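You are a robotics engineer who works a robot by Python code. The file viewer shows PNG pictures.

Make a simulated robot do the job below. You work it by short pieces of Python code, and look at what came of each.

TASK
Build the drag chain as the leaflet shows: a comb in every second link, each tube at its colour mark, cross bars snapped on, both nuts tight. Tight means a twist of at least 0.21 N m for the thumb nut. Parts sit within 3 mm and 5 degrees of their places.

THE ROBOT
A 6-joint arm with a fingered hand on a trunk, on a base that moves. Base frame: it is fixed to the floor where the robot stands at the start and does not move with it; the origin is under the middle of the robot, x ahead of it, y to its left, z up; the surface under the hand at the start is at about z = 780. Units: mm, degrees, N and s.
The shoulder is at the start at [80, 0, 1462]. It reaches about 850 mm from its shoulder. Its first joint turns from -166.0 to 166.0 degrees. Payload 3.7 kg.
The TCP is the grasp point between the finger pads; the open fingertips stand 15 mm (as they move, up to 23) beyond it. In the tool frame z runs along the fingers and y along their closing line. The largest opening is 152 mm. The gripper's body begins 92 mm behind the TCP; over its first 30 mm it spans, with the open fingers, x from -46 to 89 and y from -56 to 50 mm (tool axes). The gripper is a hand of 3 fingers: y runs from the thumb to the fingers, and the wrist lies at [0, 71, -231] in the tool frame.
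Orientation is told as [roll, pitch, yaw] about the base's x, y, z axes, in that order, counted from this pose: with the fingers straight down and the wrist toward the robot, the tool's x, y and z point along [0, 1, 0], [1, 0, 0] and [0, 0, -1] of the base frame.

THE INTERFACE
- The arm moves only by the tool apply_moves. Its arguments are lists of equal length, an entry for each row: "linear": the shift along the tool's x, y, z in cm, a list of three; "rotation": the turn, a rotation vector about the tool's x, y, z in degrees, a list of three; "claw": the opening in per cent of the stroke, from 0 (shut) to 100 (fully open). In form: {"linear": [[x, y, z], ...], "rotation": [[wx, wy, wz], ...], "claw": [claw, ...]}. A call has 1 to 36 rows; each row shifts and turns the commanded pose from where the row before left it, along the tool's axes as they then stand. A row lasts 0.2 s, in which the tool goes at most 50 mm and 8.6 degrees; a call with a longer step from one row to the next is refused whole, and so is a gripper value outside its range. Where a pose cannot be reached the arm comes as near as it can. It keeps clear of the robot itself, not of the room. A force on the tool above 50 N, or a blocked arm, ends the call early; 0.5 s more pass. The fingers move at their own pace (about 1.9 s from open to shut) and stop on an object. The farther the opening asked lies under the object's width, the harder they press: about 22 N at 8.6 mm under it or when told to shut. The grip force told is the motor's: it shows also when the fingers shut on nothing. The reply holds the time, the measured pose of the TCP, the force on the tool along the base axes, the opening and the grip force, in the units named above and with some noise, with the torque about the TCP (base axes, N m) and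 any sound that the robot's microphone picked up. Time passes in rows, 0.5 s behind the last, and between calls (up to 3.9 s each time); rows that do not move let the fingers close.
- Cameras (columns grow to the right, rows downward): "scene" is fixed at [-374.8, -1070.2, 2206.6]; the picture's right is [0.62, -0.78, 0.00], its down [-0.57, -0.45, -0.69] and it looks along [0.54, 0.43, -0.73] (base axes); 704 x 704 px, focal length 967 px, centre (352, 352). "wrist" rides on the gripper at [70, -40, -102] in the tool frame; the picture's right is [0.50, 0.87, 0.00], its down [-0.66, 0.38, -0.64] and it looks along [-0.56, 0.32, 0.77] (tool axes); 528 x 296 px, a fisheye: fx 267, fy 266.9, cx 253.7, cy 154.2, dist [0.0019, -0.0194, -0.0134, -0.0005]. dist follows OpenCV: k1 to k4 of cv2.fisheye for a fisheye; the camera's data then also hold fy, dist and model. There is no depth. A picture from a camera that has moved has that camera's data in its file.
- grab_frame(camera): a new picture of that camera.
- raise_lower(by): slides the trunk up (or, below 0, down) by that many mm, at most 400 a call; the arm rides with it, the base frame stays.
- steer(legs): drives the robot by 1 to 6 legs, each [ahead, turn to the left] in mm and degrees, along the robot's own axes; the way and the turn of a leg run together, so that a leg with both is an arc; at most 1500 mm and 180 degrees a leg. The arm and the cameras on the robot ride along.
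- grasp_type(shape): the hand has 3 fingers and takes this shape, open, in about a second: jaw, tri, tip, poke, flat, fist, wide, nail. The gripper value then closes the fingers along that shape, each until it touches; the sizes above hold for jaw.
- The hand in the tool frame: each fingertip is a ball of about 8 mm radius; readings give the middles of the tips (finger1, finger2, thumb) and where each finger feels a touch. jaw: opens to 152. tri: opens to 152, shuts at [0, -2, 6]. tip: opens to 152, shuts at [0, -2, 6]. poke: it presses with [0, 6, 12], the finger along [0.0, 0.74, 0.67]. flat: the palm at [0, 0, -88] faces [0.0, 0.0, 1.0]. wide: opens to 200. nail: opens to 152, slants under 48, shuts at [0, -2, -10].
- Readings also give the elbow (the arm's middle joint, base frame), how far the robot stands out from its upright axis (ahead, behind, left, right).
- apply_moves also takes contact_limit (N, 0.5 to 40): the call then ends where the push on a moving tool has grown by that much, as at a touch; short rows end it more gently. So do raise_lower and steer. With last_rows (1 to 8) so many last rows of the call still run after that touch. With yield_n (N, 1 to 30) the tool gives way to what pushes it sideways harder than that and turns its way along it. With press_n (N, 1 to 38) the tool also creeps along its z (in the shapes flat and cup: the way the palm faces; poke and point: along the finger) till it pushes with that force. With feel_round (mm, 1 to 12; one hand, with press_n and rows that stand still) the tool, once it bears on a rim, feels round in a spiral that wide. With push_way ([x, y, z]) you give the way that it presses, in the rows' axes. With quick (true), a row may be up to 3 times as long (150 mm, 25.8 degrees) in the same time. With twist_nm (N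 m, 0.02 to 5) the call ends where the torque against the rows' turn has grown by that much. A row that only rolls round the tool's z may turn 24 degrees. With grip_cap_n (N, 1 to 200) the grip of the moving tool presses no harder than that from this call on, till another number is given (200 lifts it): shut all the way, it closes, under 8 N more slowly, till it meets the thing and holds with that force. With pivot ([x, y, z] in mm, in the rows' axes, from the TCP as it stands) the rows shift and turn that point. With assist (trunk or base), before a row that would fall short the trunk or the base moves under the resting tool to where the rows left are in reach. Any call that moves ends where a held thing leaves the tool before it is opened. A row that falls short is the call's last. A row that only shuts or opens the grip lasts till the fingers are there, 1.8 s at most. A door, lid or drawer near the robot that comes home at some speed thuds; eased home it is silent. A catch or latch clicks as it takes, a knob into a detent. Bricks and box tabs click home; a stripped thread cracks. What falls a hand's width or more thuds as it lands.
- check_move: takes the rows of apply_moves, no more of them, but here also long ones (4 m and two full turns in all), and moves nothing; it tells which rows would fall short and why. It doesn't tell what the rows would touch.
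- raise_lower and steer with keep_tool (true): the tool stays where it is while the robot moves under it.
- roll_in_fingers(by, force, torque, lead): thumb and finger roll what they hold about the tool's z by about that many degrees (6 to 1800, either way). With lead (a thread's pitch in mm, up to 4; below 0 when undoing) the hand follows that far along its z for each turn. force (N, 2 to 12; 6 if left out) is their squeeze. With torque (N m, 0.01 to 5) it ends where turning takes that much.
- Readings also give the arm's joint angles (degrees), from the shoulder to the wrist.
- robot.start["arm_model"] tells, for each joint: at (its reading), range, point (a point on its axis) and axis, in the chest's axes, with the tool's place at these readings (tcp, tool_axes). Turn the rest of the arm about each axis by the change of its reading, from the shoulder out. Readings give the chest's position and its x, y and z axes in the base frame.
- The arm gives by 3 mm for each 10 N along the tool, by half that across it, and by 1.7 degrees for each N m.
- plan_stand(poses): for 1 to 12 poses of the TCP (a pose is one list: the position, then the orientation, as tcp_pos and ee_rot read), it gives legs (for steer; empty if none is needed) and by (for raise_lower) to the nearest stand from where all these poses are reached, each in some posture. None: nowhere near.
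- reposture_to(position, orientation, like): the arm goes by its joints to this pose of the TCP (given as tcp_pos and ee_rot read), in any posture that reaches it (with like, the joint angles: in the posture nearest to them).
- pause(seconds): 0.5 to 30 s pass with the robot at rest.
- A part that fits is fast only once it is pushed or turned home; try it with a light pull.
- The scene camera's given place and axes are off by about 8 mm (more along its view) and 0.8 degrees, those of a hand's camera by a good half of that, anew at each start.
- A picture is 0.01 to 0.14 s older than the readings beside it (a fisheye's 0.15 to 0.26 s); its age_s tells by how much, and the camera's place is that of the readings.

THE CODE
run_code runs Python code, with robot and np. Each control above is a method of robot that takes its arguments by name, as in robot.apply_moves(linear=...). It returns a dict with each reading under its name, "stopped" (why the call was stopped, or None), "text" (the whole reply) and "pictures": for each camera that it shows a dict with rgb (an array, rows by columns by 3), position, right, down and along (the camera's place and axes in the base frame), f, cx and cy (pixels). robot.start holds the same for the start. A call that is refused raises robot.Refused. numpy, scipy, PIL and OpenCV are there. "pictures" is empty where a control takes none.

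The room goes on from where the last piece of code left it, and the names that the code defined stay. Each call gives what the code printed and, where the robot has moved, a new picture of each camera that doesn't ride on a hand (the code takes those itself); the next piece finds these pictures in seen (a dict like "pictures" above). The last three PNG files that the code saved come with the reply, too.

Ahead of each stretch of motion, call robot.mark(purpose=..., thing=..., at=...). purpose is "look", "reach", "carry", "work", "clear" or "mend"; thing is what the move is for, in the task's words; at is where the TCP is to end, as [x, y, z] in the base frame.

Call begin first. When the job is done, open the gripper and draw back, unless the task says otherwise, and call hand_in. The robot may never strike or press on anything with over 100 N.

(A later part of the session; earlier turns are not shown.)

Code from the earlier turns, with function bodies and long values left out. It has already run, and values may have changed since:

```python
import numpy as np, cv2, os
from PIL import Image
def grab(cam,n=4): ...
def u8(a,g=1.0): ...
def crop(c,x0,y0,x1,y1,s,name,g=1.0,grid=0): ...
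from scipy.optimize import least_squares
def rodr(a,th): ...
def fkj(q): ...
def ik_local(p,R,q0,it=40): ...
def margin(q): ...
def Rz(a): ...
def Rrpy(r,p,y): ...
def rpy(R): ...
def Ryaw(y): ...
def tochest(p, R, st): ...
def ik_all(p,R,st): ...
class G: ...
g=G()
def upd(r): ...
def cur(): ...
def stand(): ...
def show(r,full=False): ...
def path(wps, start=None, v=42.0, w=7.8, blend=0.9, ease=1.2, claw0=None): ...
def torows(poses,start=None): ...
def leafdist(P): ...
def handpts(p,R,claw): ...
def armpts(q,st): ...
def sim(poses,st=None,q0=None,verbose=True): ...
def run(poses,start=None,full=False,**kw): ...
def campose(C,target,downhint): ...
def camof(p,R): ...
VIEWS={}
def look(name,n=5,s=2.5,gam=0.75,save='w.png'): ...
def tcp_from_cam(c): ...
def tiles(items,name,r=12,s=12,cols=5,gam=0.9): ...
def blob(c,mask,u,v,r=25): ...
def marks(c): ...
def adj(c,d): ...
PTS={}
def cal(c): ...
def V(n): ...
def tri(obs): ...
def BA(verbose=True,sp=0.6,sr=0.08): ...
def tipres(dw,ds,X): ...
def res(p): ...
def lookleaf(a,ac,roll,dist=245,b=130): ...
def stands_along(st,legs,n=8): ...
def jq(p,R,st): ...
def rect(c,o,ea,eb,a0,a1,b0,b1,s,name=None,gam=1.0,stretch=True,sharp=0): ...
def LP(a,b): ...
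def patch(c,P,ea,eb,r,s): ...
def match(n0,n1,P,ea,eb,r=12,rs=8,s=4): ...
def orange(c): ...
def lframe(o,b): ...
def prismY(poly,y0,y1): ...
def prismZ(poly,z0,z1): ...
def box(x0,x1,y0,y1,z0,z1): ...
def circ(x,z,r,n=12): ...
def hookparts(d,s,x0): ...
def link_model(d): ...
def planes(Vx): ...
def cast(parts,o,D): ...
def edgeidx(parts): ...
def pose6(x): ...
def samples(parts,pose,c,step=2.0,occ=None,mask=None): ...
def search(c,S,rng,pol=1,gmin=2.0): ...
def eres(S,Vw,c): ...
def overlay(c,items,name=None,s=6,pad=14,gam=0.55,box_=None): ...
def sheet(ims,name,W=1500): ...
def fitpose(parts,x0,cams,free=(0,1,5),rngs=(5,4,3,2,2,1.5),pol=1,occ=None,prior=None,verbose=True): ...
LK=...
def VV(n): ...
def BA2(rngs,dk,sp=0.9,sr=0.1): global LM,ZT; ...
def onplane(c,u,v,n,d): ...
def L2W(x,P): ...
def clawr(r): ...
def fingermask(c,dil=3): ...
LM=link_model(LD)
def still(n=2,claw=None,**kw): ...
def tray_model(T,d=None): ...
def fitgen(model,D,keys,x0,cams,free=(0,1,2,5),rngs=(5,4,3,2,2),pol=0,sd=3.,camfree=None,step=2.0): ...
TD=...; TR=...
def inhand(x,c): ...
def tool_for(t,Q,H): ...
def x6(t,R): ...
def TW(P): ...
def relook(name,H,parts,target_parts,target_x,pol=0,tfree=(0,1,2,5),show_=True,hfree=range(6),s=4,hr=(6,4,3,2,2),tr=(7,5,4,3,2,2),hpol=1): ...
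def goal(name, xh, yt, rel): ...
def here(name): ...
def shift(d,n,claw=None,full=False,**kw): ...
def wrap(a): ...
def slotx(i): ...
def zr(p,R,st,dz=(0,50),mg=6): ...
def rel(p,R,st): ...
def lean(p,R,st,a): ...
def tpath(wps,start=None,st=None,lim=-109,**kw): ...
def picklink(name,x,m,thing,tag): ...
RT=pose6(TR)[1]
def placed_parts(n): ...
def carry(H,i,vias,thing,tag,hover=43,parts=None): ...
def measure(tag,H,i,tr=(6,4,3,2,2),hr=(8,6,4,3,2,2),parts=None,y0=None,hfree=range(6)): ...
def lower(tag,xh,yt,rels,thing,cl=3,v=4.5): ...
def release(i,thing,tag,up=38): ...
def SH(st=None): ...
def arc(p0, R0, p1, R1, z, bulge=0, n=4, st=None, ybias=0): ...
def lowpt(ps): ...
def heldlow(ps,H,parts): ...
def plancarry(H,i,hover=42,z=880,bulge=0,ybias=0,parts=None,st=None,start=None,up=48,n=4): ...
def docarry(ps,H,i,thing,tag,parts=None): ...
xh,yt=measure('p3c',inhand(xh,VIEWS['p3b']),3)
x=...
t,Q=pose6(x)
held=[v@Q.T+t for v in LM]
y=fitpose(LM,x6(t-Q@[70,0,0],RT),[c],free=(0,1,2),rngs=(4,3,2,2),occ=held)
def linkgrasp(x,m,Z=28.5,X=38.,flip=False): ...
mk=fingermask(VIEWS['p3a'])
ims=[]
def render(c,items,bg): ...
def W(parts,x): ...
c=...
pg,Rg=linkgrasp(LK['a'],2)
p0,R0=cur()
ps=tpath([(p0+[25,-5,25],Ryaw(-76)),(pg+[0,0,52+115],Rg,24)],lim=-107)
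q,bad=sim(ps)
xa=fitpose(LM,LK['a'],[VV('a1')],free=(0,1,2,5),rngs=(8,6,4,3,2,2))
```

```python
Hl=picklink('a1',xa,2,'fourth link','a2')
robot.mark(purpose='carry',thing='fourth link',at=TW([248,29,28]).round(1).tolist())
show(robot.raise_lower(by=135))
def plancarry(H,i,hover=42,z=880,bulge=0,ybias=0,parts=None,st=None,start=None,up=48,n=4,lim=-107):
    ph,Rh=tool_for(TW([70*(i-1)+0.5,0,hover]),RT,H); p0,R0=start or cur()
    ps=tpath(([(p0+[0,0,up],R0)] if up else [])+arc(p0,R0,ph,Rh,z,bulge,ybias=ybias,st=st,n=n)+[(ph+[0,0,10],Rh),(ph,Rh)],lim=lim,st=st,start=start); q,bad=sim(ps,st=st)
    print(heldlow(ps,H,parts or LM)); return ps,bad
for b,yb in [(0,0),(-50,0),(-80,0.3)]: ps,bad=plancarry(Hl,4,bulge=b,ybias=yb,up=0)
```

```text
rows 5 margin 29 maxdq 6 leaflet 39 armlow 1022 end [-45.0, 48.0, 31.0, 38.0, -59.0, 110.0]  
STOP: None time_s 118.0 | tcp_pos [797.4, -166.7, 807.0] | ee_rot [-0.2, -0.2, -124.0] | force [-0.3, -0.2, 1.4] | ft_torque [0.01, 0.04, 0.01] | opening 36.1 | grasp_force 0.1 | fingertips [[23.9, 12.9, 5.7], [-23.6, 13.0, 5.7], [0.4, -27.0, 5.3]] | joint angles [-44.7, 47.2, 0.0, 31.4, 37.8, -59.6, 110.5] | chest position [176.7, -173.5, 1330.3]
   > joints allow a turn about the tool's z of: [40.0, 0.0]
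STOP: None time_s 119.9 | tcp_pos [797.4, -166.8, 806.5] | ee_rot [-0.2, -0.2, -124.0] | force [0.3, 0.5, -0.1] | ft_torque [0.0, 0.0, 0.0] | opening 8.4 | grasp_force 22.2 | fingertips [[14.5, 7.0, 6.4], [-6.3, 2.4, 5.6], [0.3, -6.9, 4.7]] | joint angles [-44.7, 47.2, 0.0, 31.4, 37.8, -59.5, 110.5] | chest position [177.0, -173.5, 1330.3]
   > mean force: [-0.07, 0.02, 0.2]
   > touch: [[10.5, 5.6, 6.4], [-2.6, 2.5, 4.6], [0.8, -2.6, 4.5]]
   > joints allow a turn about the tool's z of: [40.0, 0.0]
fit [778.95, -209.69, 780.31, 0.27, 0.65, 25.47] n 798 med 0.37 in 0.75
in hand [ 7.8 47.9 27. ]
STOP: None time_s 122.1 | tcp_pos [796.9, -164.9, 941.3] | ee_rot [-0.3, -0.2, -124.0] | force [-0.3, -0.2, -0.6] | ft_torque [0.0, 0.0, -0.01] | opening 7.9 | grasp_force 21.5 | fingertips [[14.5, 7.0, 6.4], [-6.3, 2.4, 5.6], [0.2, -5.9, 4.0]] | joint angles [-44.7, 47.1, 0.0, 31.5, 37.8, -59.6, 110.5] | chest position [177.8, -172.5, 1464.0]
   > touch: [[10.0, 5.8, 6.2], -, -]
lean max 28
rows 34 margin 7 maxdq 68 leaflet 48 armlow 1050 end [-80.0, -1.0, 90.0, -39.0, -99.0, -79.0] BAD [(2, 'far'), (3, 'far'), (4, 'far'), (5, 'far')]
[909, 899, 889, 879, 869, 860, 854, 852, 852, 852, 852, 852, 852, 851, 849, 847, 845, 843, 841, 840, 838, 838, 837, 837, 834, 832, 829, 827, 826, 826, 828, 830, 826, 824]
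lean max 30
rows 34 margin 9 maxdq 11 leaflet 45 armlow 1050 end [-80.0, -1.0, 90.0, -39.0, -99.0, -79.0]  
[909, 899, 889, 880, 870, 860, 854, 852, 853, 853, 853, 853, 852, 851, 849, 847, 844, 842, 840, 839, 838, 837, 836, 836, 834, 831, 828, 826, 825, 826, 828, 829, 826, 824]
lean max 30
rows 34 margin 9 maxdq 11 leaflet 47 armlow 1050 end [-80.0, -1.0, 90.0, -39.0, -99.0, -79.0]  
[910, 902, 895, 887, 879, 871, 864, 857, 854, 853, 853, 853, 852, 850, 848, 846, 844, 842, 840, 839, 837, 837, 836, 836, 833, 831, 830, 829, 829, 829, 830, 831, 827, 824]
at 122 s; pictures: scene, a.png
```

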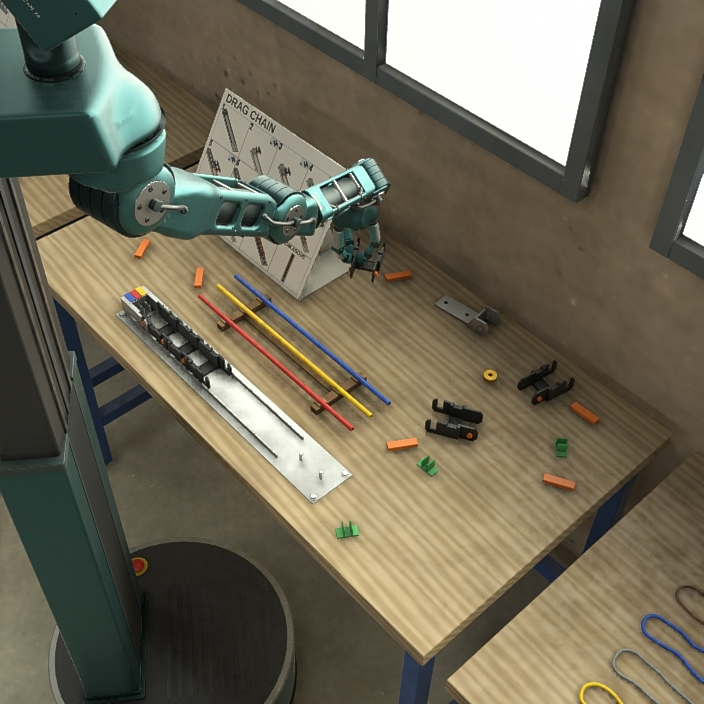

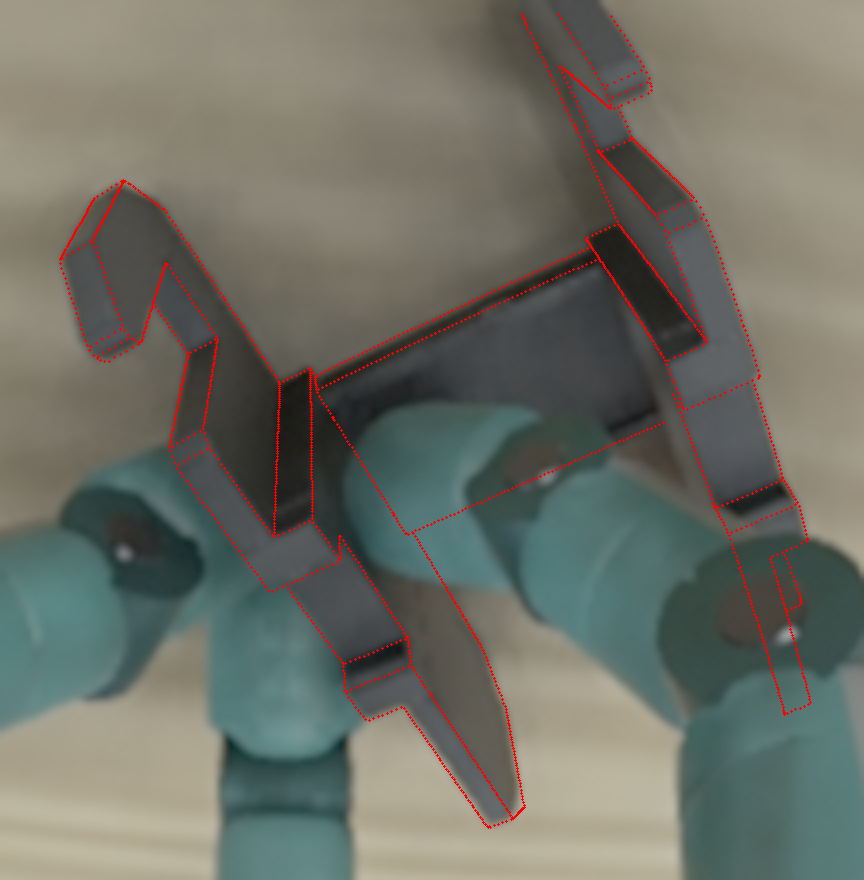

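```python
ps,bad=plancarry(Hl,4,bulge=-70,ybias=0.3,up=0,z=888,hover=43); assert not bad
print(robot.check_move(**torows(ps))['text'])
xh,yt=docarry(ps,Hl,4,'fourth link','p4a')
```

```text
lean max 31
rows 34 margin 8 maxdq 11 leaflet 46 armlow 1051 end [-80.0, -1.0, 90.0, -39.0, -99.0, -79.0]  
[910, 904, 897, 890, 883, 877, 870, 864, 861, 861, 861, 861, 860, 858, 856, 854, 852, 850, 848, 846, 845, 844, 844, 843, 840, 838, 837, 836, 836, 835, 834, 833, 828, 826]
every row is in reach
fingertips at the last pose, as now bent (base frame): [[482.0, -125.0, 846.0], [503.0, -122.0, 847.0], [500.0, -133.0, 848.0]]
STOP: None time_s 129.2 | tcp_pos [498.0, -126.9, 851.3] | ee_rot [0.2, 0.7, 111.4] | force [1.0, 0.0, -0.4] | ft_torque [0.0, -0.03, 0.05] | opening 8.0 | grasp_force 22.4 | fingertips [[14.5, 7.0, 6.4], [-6.3, 2.4, 5.6], [0.2, -5.9, 4.0]] | joint angles [-79.8, -0.8, 0.0, 89.4, -39.6, -98.4, -78.2] | chest position [177.8, -172.3, 1464.1]
   > touch: [[9.7, 6.7, 6.2], -, -]
   > joints allow a turn about the tool's z of: [30.0, -80.0]
fit [474.18, -87.23, 823.67, 3.5, -1.05, -98.23] n 835 med 0.38 in 0.72
fit [485.8, -15.79, 778.41, 0.0, 0.0, -99.32] n 107 med 0.82 in 0.41
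prev link vs nominal [0.05, 2.0, -4.09]
HELD vs slot [2.38, 0.11, 45.26, 3.5, -1.05, 1.17]
at 129 s; pictures: scene, a.png
```

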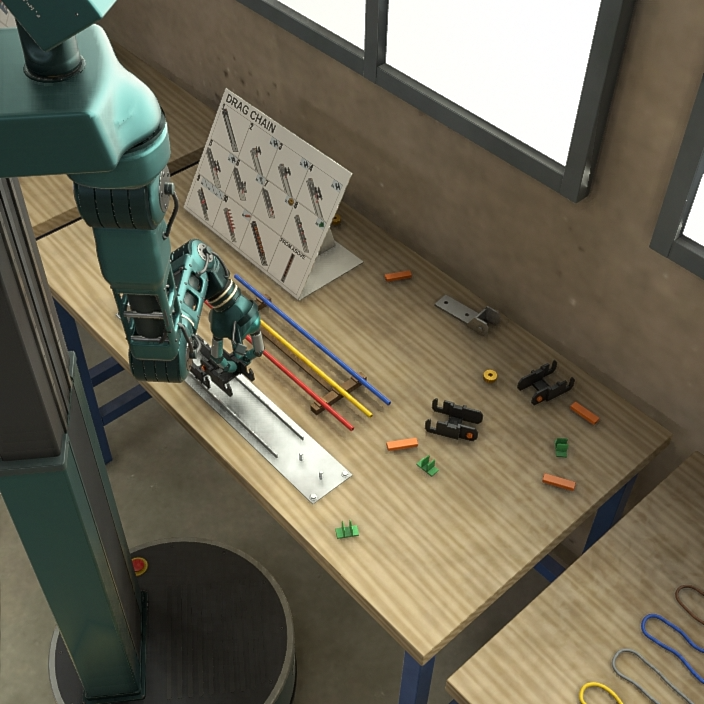

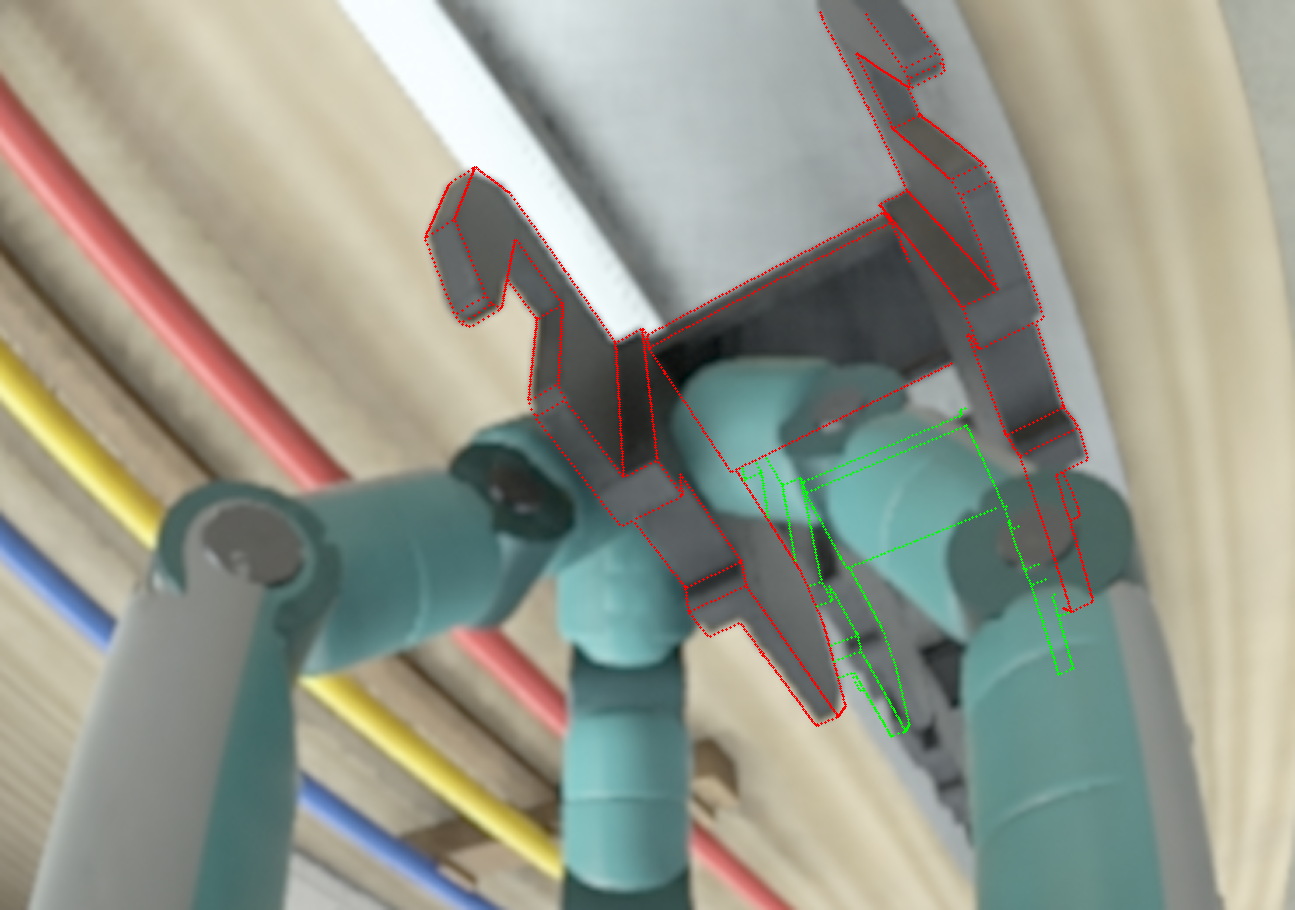

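```python
TD.update(ri=29.8,ro=32.3,rh=10.,th=4.,tw=47.)
def fitmulti(items,D,keys,x0,rngs=(3,2,2,1.5),sd=1.5,cf=1.5):
    # items: (view name, model(D) -> parts in the frame x0, pol); each view has its own small pose error
    D0=np.array([D[k] for k in keys]); D=dict(D); dc=np.zeros((len(items),6)); t,R=pose6(x0); cams=[VV(n) for n,*_ in items]
    for rng in rngs:
        SS=[]
        for (n,model,pol),c,e in zip(items,cams,dc):
            cc=adj(c,e); SS.append(search(cc,samples(model(D),(t,R),cc,mask=c['mask'],step=2.5),rng,pol))
        def f(y):
            d=dict(D); d.update(zip(keys,y[:len(keys)])); e=y[len(keys):].reshape(-1,6)
            r=[eres(S,np.vstack(it[1](d))@R.T+t,adj(c,ee)) for S,c,ee,it in zip(SS,cams,e,items)]+[(y[:len(keys)]-D0)/sd,np.tile((e/np.array([cf]*3+[0.15]*3)).ravel()*0.25,4)]
            return np.concatenate(r)
        s=least_squares(f,np.r_[[D[k] for k in keys],dc.ravel()],loss='cauchy',f_scale=max(0.5,rng*0.25),max_nfev=8)
        D.update(zip(keys,s.x[:len(keys)])); dc=s.x[len(keys):].reshape(-1,6)
    print({k:round(float(D[k]),2) for k in keys},np.round(dc,1).tolist()); return D,dc
mk=lambda n:(lambda d:tray_model(d)+placed_parts(n))
its=[('p1z',mk(1),0),('p1g',mk(1),0),('p2z',mk(2),0),('p3z',mk(3),0),('t2',mk(0),0),('t1',mk(0),0)]
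TD,dc=fitmulti(its,TD,['tw','th','ri','ro','rh'],TR,rngs=(6,4,3,2,1.5)); TM=tray_model(TD)
sheet([overlay(adj(VV(n),e),[(m(TD),pose6(TR))],s=4,box_=b,gam=0.9) for (n,m,_),e,b in zip(its,dc,[(150,130,260,296),None,(270,140,370,280),(270,140,370,280),(160,0,320,130),(230,55,400,160)]) if b],'a.png')
```

```text
{'tw': 47.45, 'th': -0.13, 'ri': 31.75, 'ro': 31.76, 'rh': 7.9} [[2.0, 2.3, 0.3, 0.7, -0.4, -0.5], [0.2, -1.2, -0.8, -0.6, 0.1, 0.1], [2.3, -0.6, 0.6, -0.4, -0.8, -0.5], [-1.0, -0.6, 4.7, 0.3, 0.2, 0.3], [-1.5, -0.6, -0.5, -0.1, 0.1, -0.1], [0.1, -0.6, -2.7, -0.1, 0.1, 0.2]]
at 129 s; pictures: a.png
```

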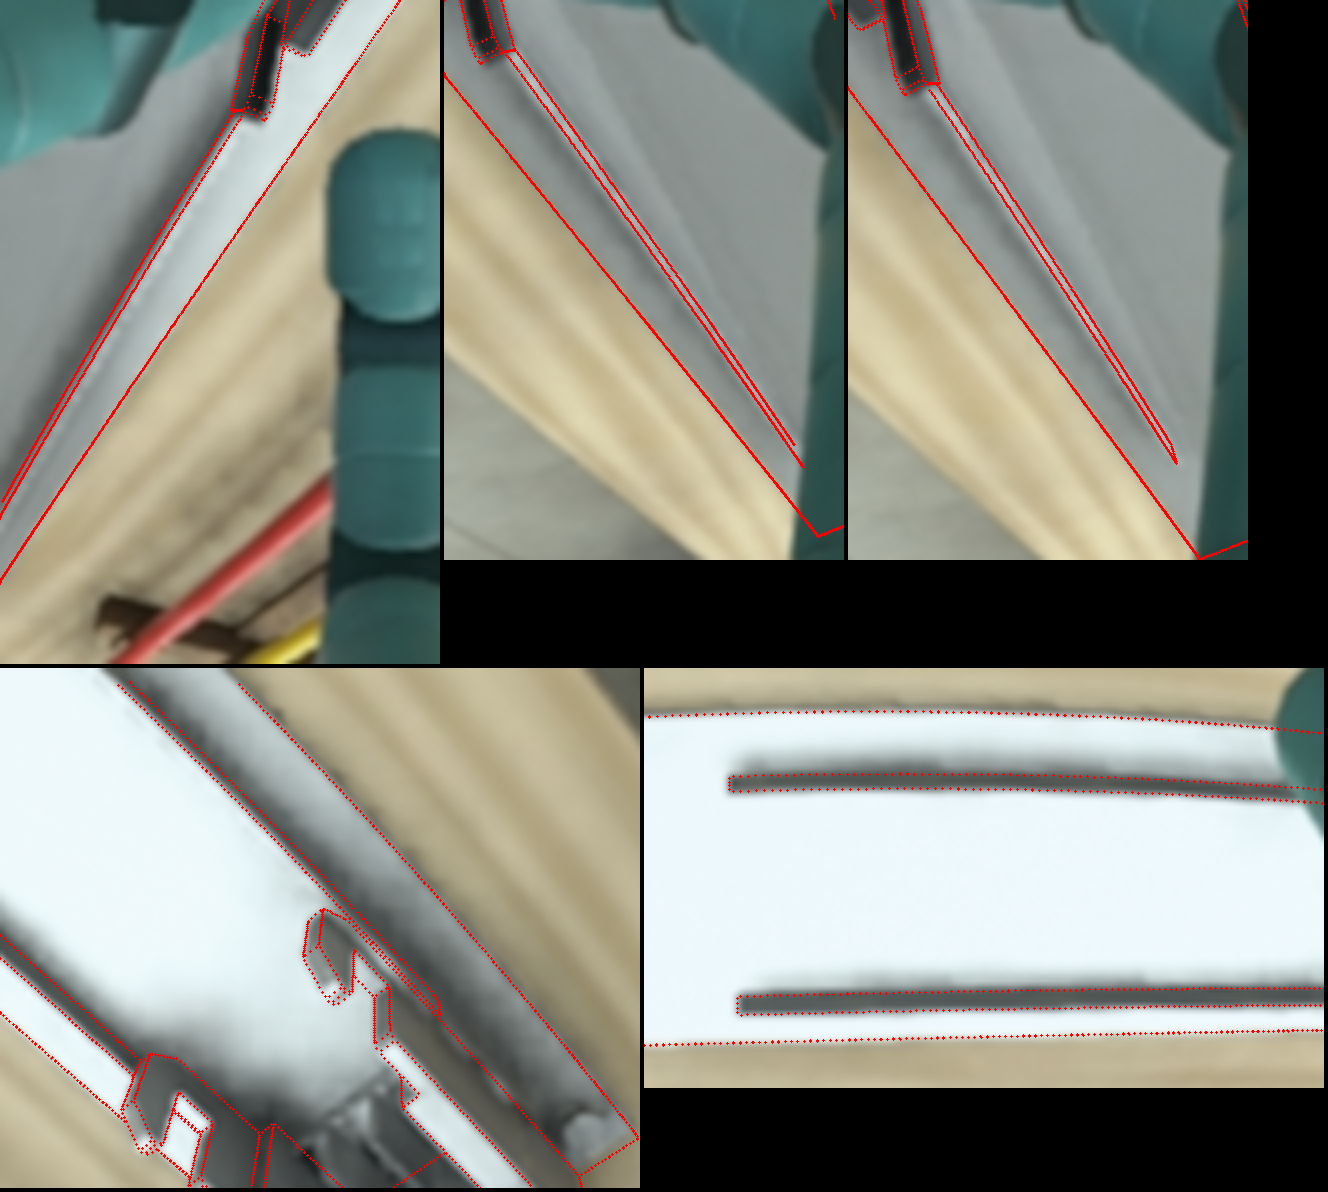

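```python
TD.update(ri=30.2,ro=32.7,rh=9.5,th=0.05,tw=47.4); TM=tray_model(TD)
def chain_model(n): return [v for k,v in enumerate(TM) if k not in (4,9)]+placed_parts(n)
def measure2(tag,H,i,parts=None,hr=(8,6,4,3,2,2),tr=(5,4,3,2,2),box_=(70,0,440,260),s=3.5,gam=0.6,x0=None,hpol=1):
    parts=parts or LM
    c=VV(tag); p,R=here(tag); x=fitpose(parts,x6(p+R@H[0],R@H[1]),[c],free=range(6),rngs=hr,pol=hpol); t,Q=pose6(x); held=[v@Q.T+t for v in parts]
    CM=chain_model(i-1); o=np.array([70.*(i-1),0,0]); CM=[v-o for v in CM]
    y=fitpose(CM,slotx(i) if x0 is None else x0,[c],free=(0,1,2,5),rngs=tr,occ=held,pol=0,prior=[1,1,0.5,1,1,0.1]); ty,Qy=pose6(y)
    print('chain vs nominal',np.round(RT.T@(ty-slotx(i)[:3]),2).tolist())
    g.rel=x6(Qy.T@(t-ty),Qy.T@Q); print('HELD vs slot',np.round(g.rel,2).tolist())
    overlay(c,[(parts,(t,Q)),(CM,(ty,Qy),held)],'a.png',s=s,box_=box_,gam=gam)
    return x,y
xh,yt=measure2('p4a',inhand(xh,VIEWS['p4a']),4)
c=VV('p4a'); t,Q=pose6(xh)
a=overlay(c,[(LM,(t,Q)),([v-[210,0,0] for v in chain_model(3)],pose6(yt),W(LM,xh))],s=8,box_=(270,135,360,250),gam=0.6)
crop(c,270,135,360,250,8,'b.png',g=0.6); sheet([a,np.array(Image.open('b.png'))],'b.png')
```

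```text
fit [474.18, -87.23, 823.67, 3.5, -1.05, -98.23] n 835 med 0.38 in 0.72
fit [470.0, -90.14, 785.61, 0.0, 0.0, -99.22] n 550 med 0.62 in 0.58
chain vs nominal [5.98, -1.45, 3.11]
HELD vs slot [-3.54, 3.66, 38.06, 3.5, -1.05, 0.99]
at 129 s; pictures: a.png, b.png
```

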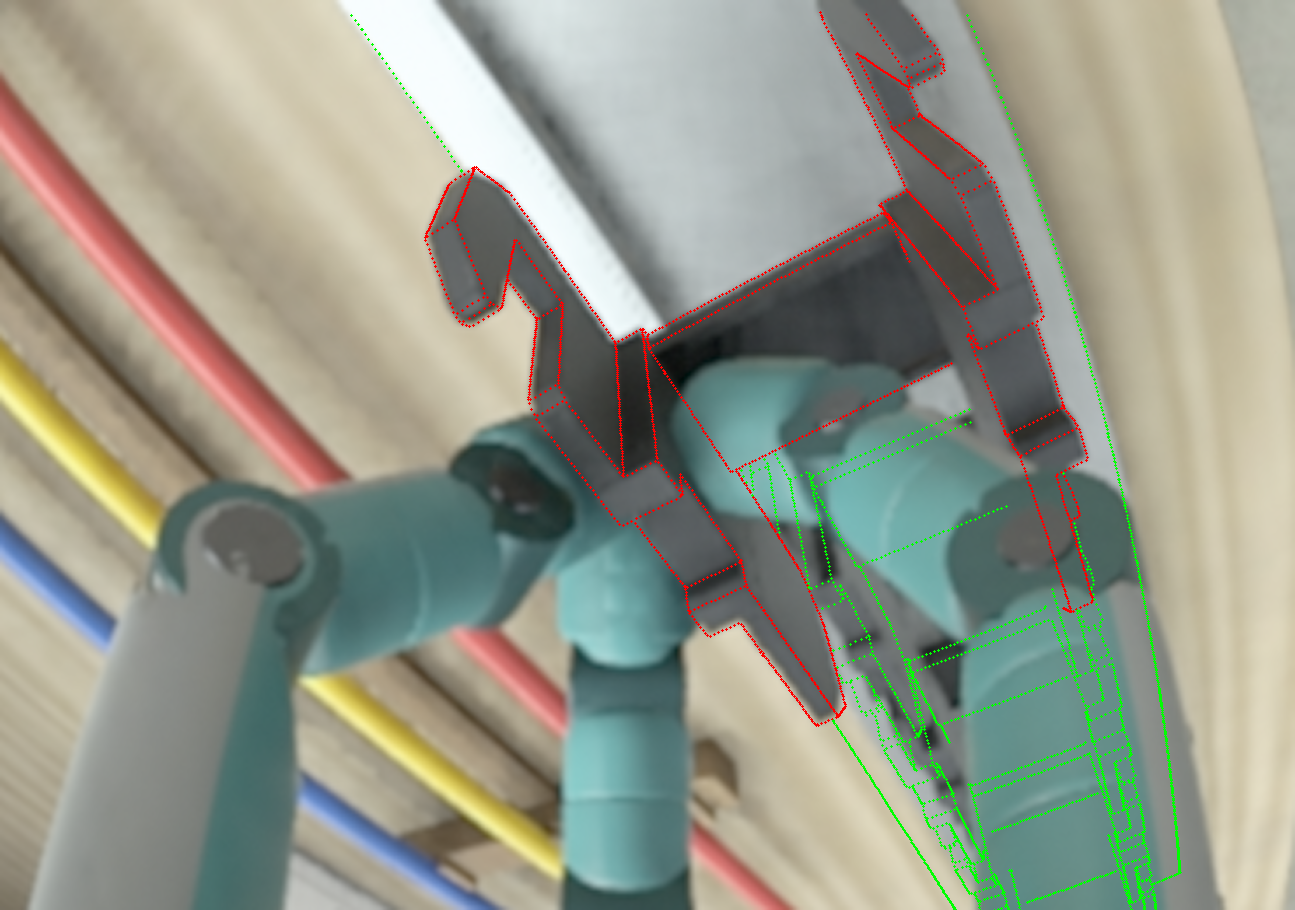

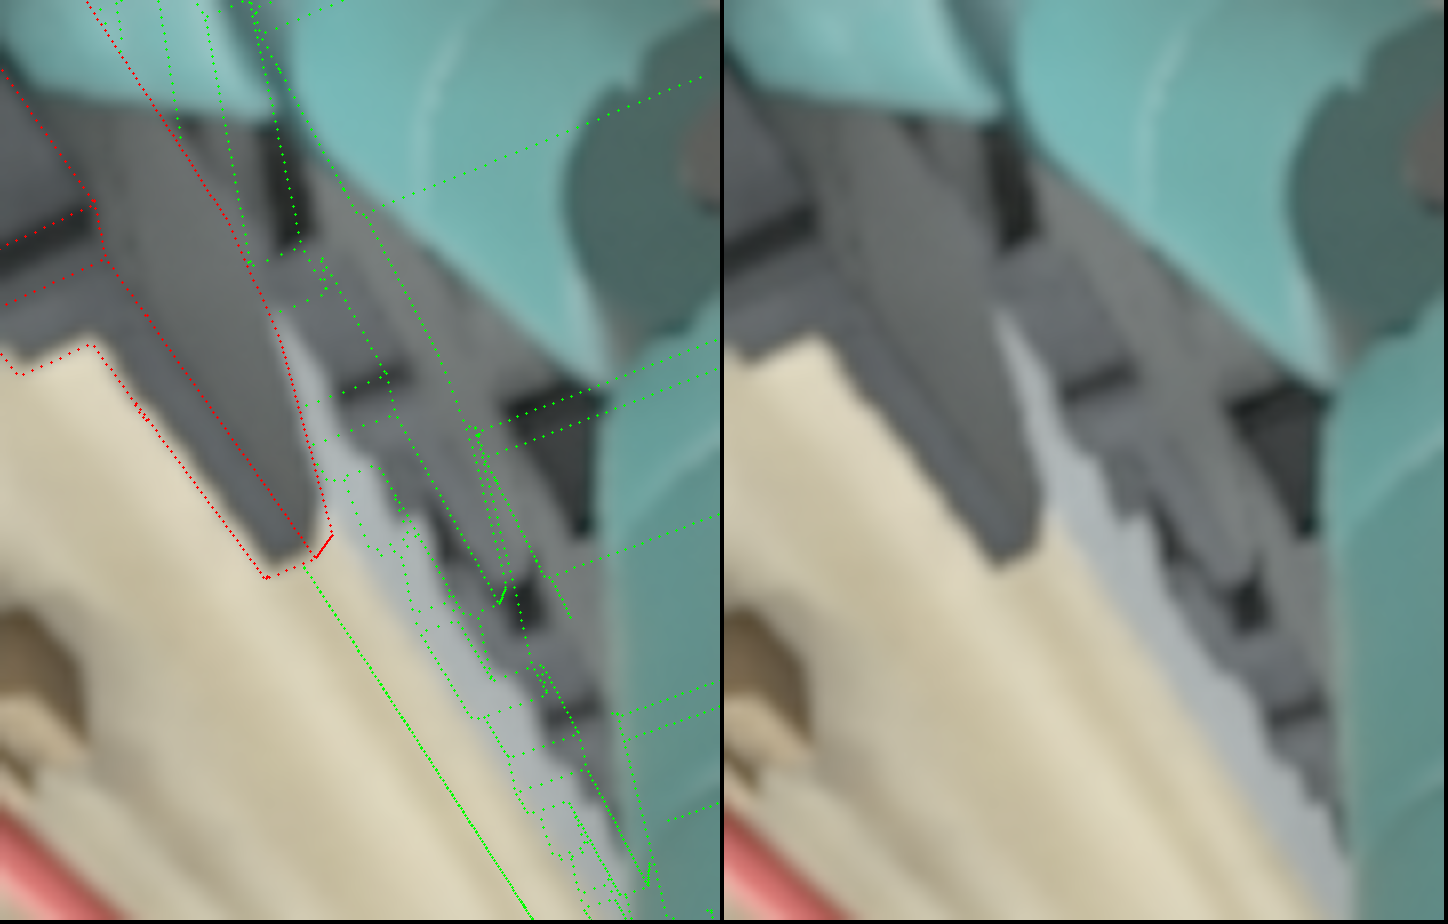

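```python
def score(parts,x,c,occ=None,pol=0):
    S=search(c,samples(parts,pose6(x),c,mask=c['mask'],occ=occ),2,pol); e=np.linalg.norm(S['q']-S['uv'],axis=1)
    return float((S['w']*np.exp(-0.5*(e/0.6)**2)).sum()/max(len(e),1))
def fitbest(parts,x0,c,starts,free,occ=None,pol=0,prior=None,rngs=(3,2,2,1.5)):
    res=[]; t0,R0=pose6(x0)
    for d in starts:
        d=np.r_[d,np.zeros(6-len(d))]; tr,Qr=pose6(d); xs=x6(t0+R0@tr,R0@Qr)
        y=fitpose(parts,xs,[c],free=free,rngs=rngs,occ=occ,pol=pol,prior=prior,verbose=False); res.append((score(parts,y,c,occ,pol),y))
    res.sort(key=lambda r:-r[0])
    for s,y in res[:4]:
        t,R=pose6(y); print('  score %.3f'%s,np.round(x6(R0.T@(t-t0),R0.T@R),2).tolist())
    return res[0][1]
CM=[v-[210,0,0] for v in chain_model(3)]; held=W(LM,xh)
yt=fitbest(CM,slotx(4),c,[[dx,dy,0,0,0,dz] for dx in (-2,1) for dy in (-1.5,0,1.5) for dz in (0,0.8)],range(6),occ=held,prior=[3,3,2,0.5,0.5,1])
ty,Qy=pose6(yt); print(np.round(x6(Qy.T@(t-ty),Qy.T@Q),2).tolist())
overlay(c,[(LM,(t,Q)),(CM,pose6(yt),held)],'a.png',s=3.5,box_=(70,0,440,260),gam=0.6)
overlay(c,[(LM,(t,Q)),(CM,pose6(yt),held)],'b.png',s=8,box_=(270,135,360,250),gam=0.6);
```

```text
score 0.487 [4.51, -2.55, -0.61, 1.01, 0.02, 1.36]
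  score 0.420 [-2.01, -2.11, 0.0, -1.58, 0.07, 1.36]
  score 0.393 [5.87, -1.29, 3.26, -1.01, 2.25, 0.87]
  score 0.392 [4.91, -1.3, 3.28, -1.09, 2.27, 0.86]
[-1.98, 5.54, 41.68, 2.5, -1.07, -0.17]
at 129 s; pictures: a.png, b.png
```

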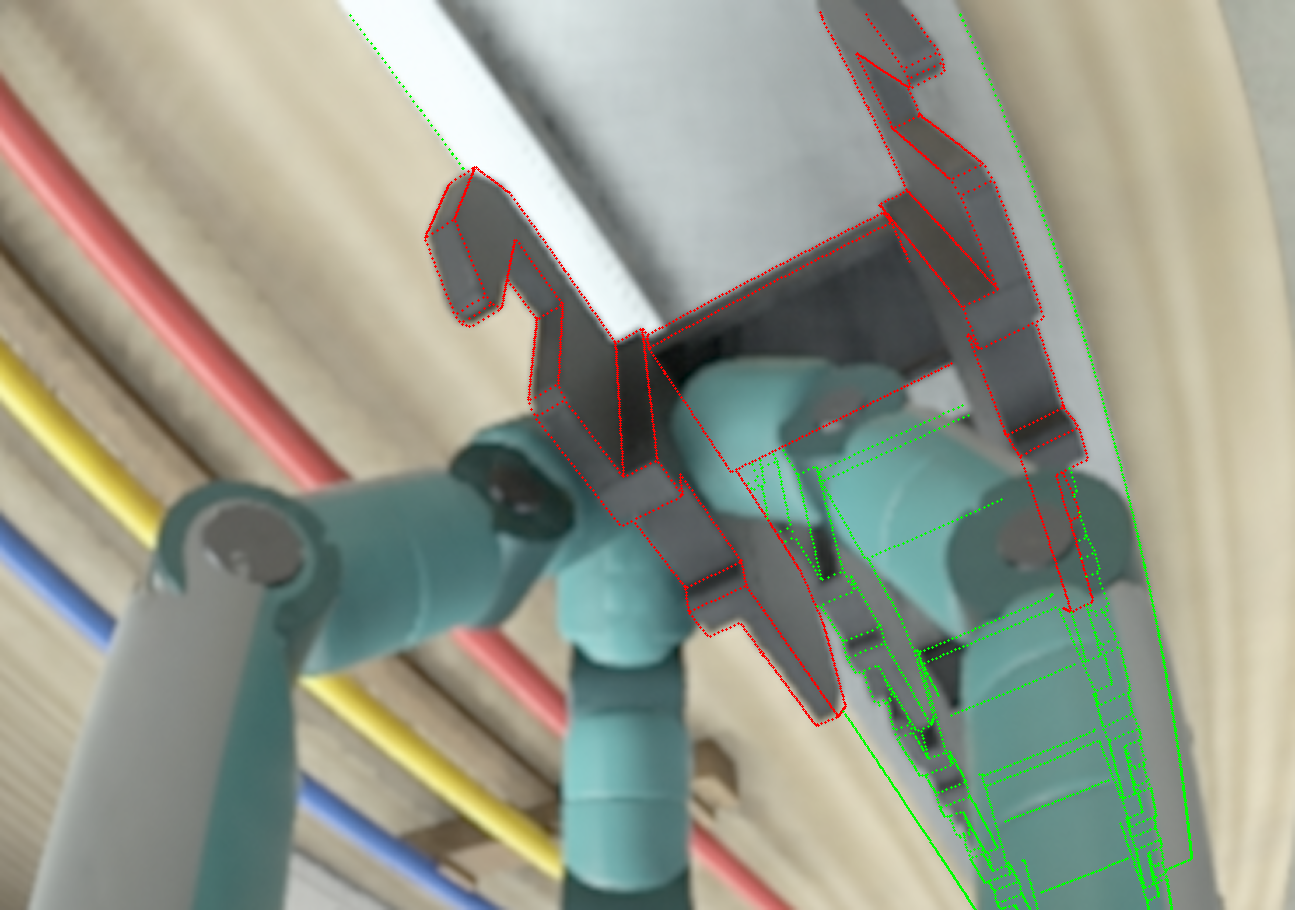

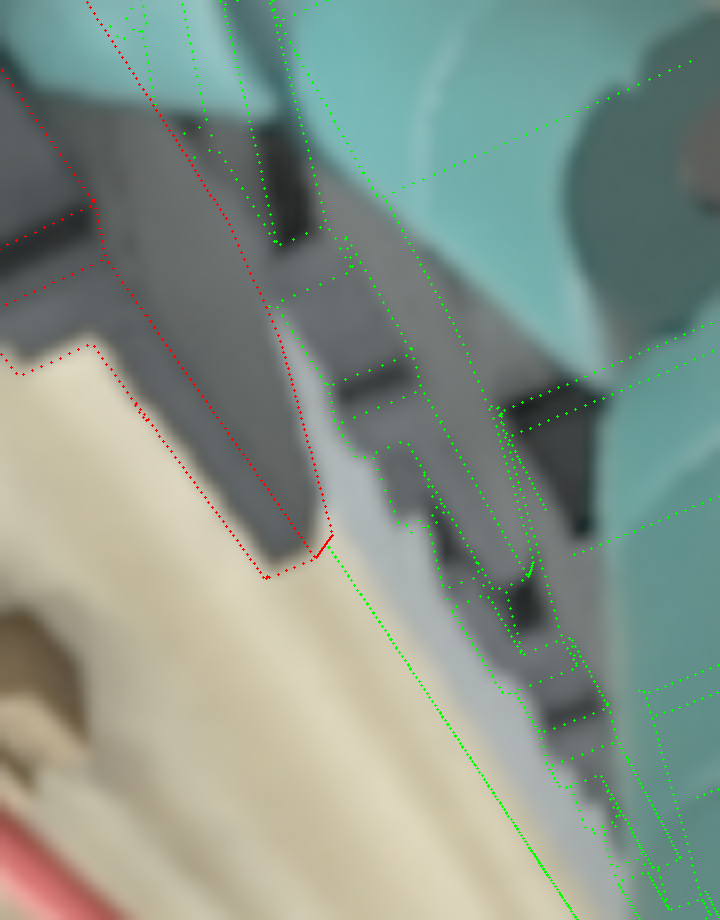

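```python
def tube(a,b,r=5.,n=10):
    a=np.array(a);b=np.array(b); d=(b-a)/np.linalg.norm(b-a); e=np.cross(d,[0,0,1]); e/=np.linalg.norm(e); f=np.cross(e,d)
    ring=np.array([r*(np.cos(t)*e+np.sin(t)*f) for t in np.arange(n)*2*np.pi/n]); return np.r_[a+ring,b+ring]
TUB=[tube(PTS[k+'L'],PTS[k+'R']) for k in ['red','yel','blu']]
I0=(np.zeros(3),np.eye(3))
overlay(c,[(LM,(t,Q)),(CM+[v-[210,0,0] for v in (TM[4],TM[9])],pose6(slotx(4)),held),(TUB,I0)],'a.png',s=3.5,box_=(40,0,440,290),gam=0.6)
Sx=grab('scene',8); VIEWS['S4']=Sx; cs=VV('S4')
overlay(cs,[(LM,(t,Q)),(chain_model(3),pose6(TR),held)],'b.png',s=10,box_=(175,335,285,440),gam=0.7);
```

```text
at 129 s; pictures: a.png, b.png
```

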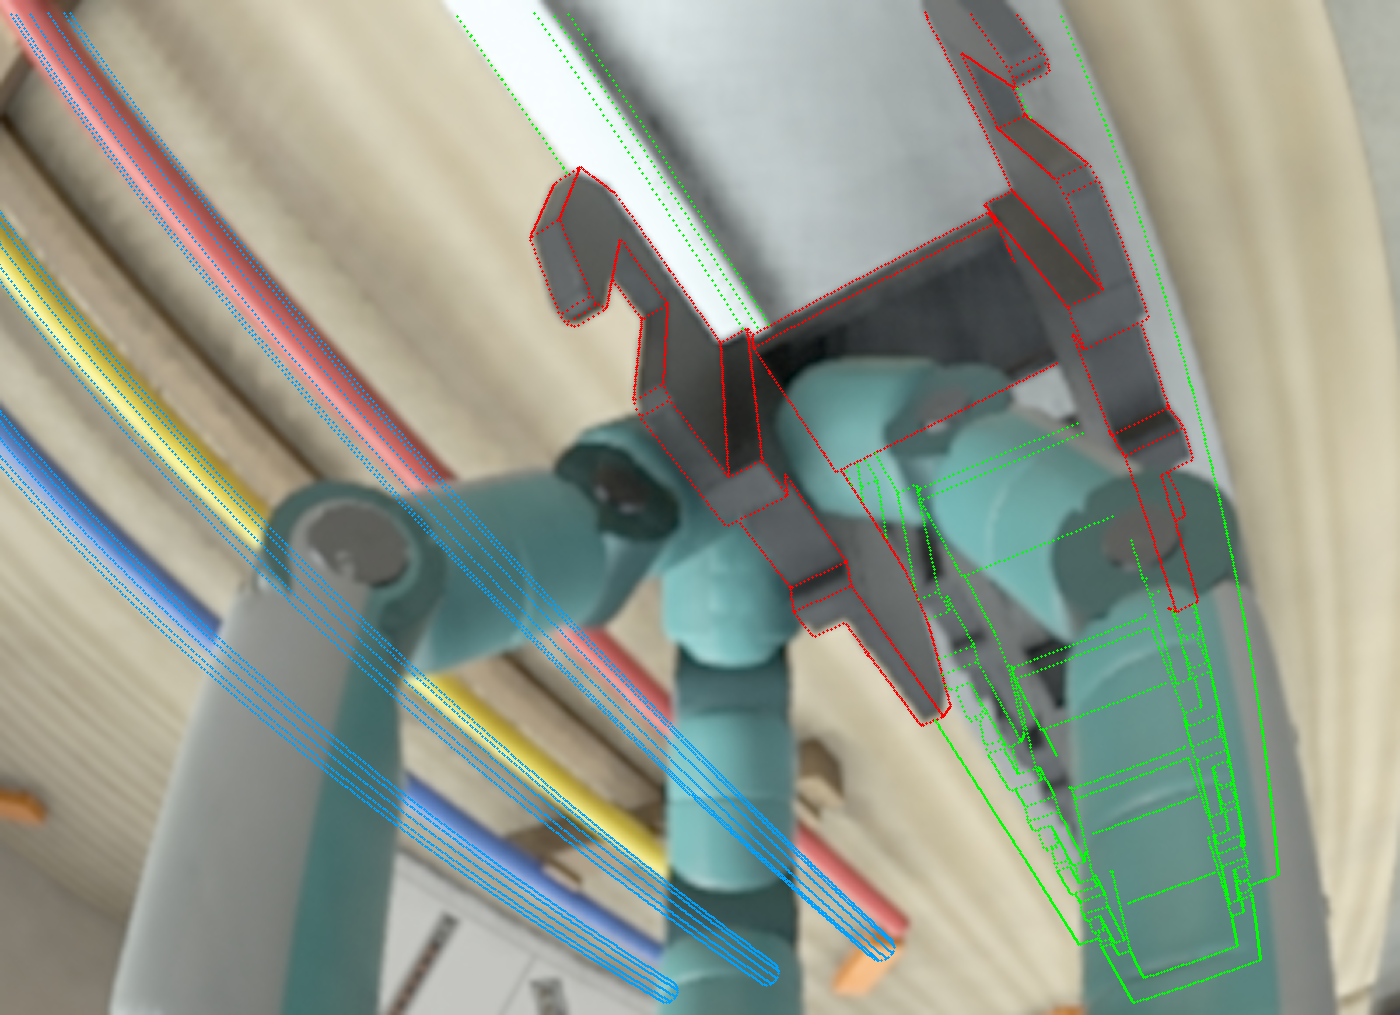

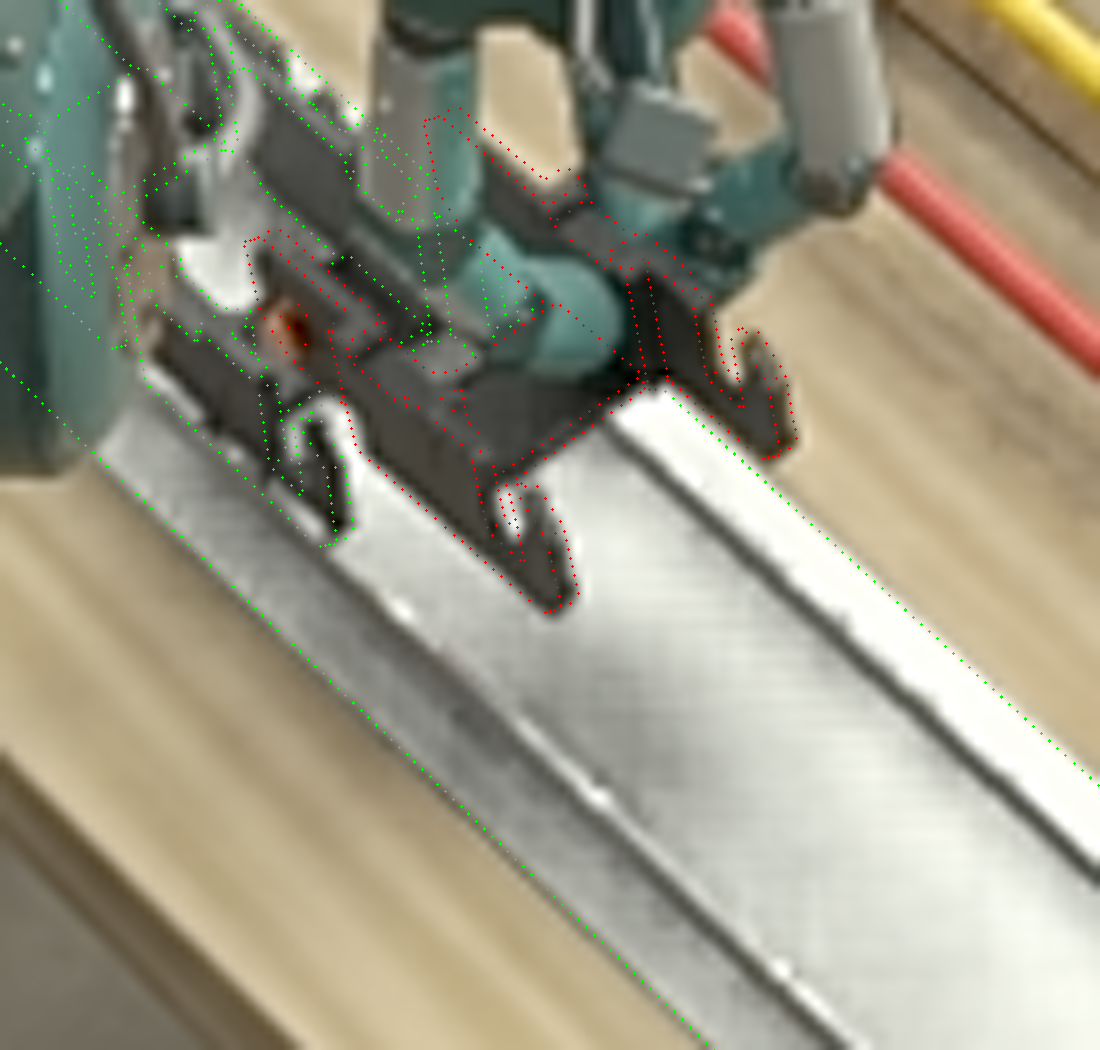

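```python
c2=grab('wrist',3); print('change without pause',np.abs(c2['rgb']-VIEWS['p4a']['rgb']).mean(),c2['age_s'],tcp_from_cam(c2)[0],rpy(tcp_from_cam(c2)[1]))
show(robot.pause(seconds=0.5)); c2=look('p4b',save=None); print('change',np.abs(c2['rgb']-VIEWS['p4a']['rgb']).mean(),tcp_from_cam(c2)[0],rpy(tcp_from_cam(c2)[1]))
c=VV('p4b'); xh=fitpose(LM,xh,[c],free=range(6),rngs=(4,3,2,2)); t,Q=pose6(xh); held=W(LM,xh)
overlay(c,[(LM,(t,Q)),(CM+[v-[210,0,0] for v in (TM[4],TM[9])],pose6(slotx(4)),held),(TUB,I0)],'a.png',s=3.5,box_=(40,0,440,290),gam=0.6);
```

```text
change without pause 4.799495 0.186 [ 498.6 -127.9  851.5] [  0.2   0.8 111.3]
STOP: None time_s 129.7 | tcp_pos [498.0, -126.7, 851.1] | ee_rot [0.4, 0.2, 111.3] | force [-0.6, -0.6, -0.6] | ft_torque [0.04, 0.01, -0.03] | opening 8.0 | grasp_force 21.6 | fingertips [[14.5, 7.0, 6.4], [-6.3, 2.4, 5.6], [0.2, -5.9, 4.0]] | joint angles [-79.5, -0.7, 0.0, 89.4, -39.2, -98.2, -78.5] | chest position [177.6, -172.5, 1464.1]
   > mean force: [0.51, -0.12, -0.53]
   > touch: [[10.0, 6.2, 6.0], -, -]
change 12.812058 [ 497.2 -128.2  851.4] [  0.4   0.2 111.3]
fit [472.28, -87.22, 824.01, 2.89, -0.68, -97.96] n 806 med 0.40 in 0.72
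at 130 s; pictures: scene, a.png
```

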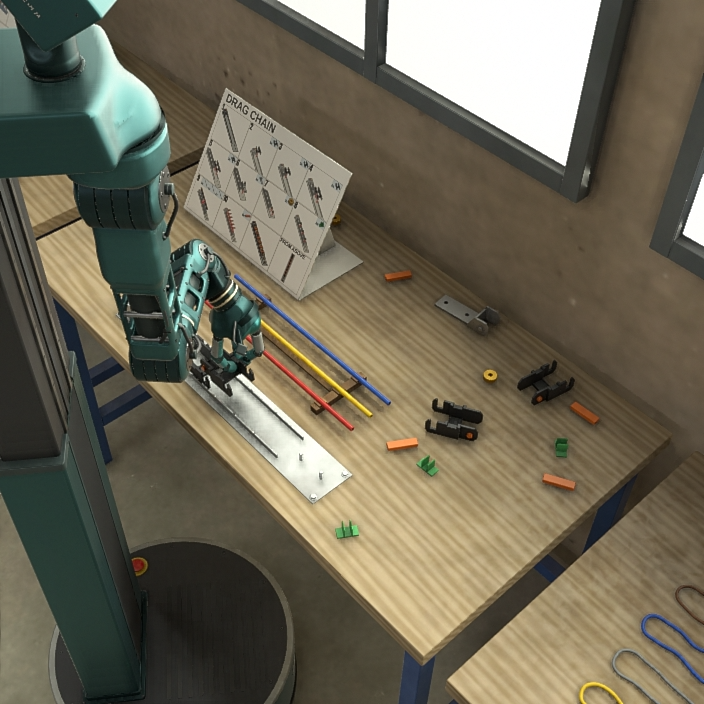

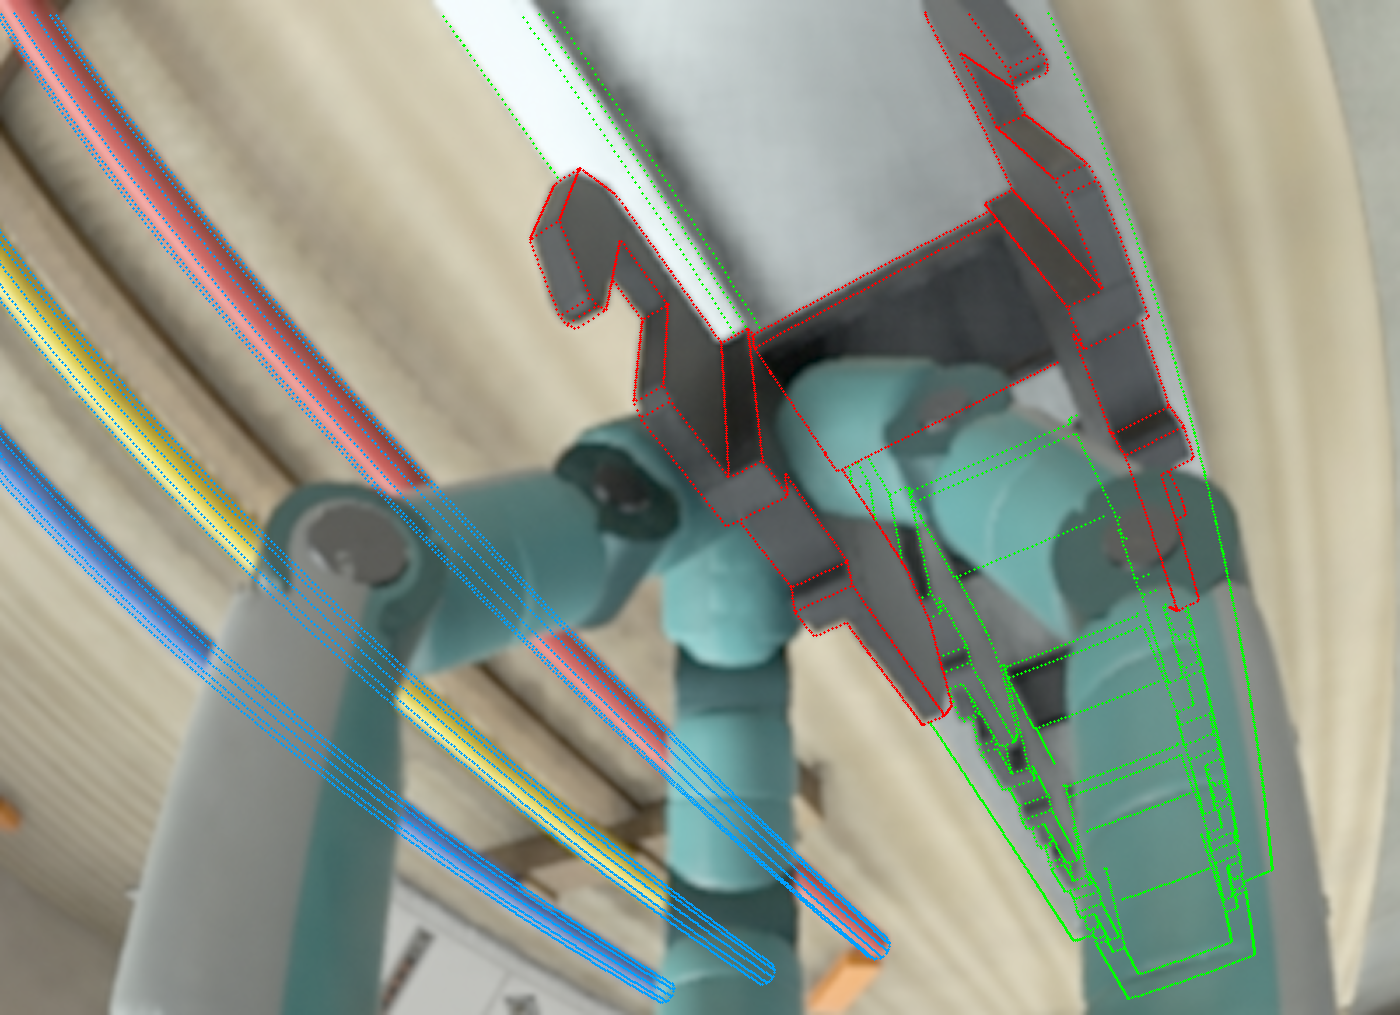

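```python
_look=look
def look(name,n=5,s=2.5,gam=0.75,save=None,wait=0.5):
    if wait: upd(robot.pause(seconds=wait))
    return _look(name,n,s,gam,save)
xh,yt=measure2('p4b',inhand(xh,VIEWS['p4b']),4,tr=(3,2,2,1.5))
```

```text
fit [472.28, -87.22, 824.01, 2.89, -0.68, -97.96] n 806 med 0.40 in 0.72
fit [471.75, -84.91, 783.15, 0.0, 0.0, -99.32] n 625 med 0.22 in 0.87
chain vs nominal [0.53, -0.58, 0.65]
HELD vs slot [2.19, 0.9, 40.87, 2.89, -0.68, 1.35]
at 130 s; pictures: a.png
```

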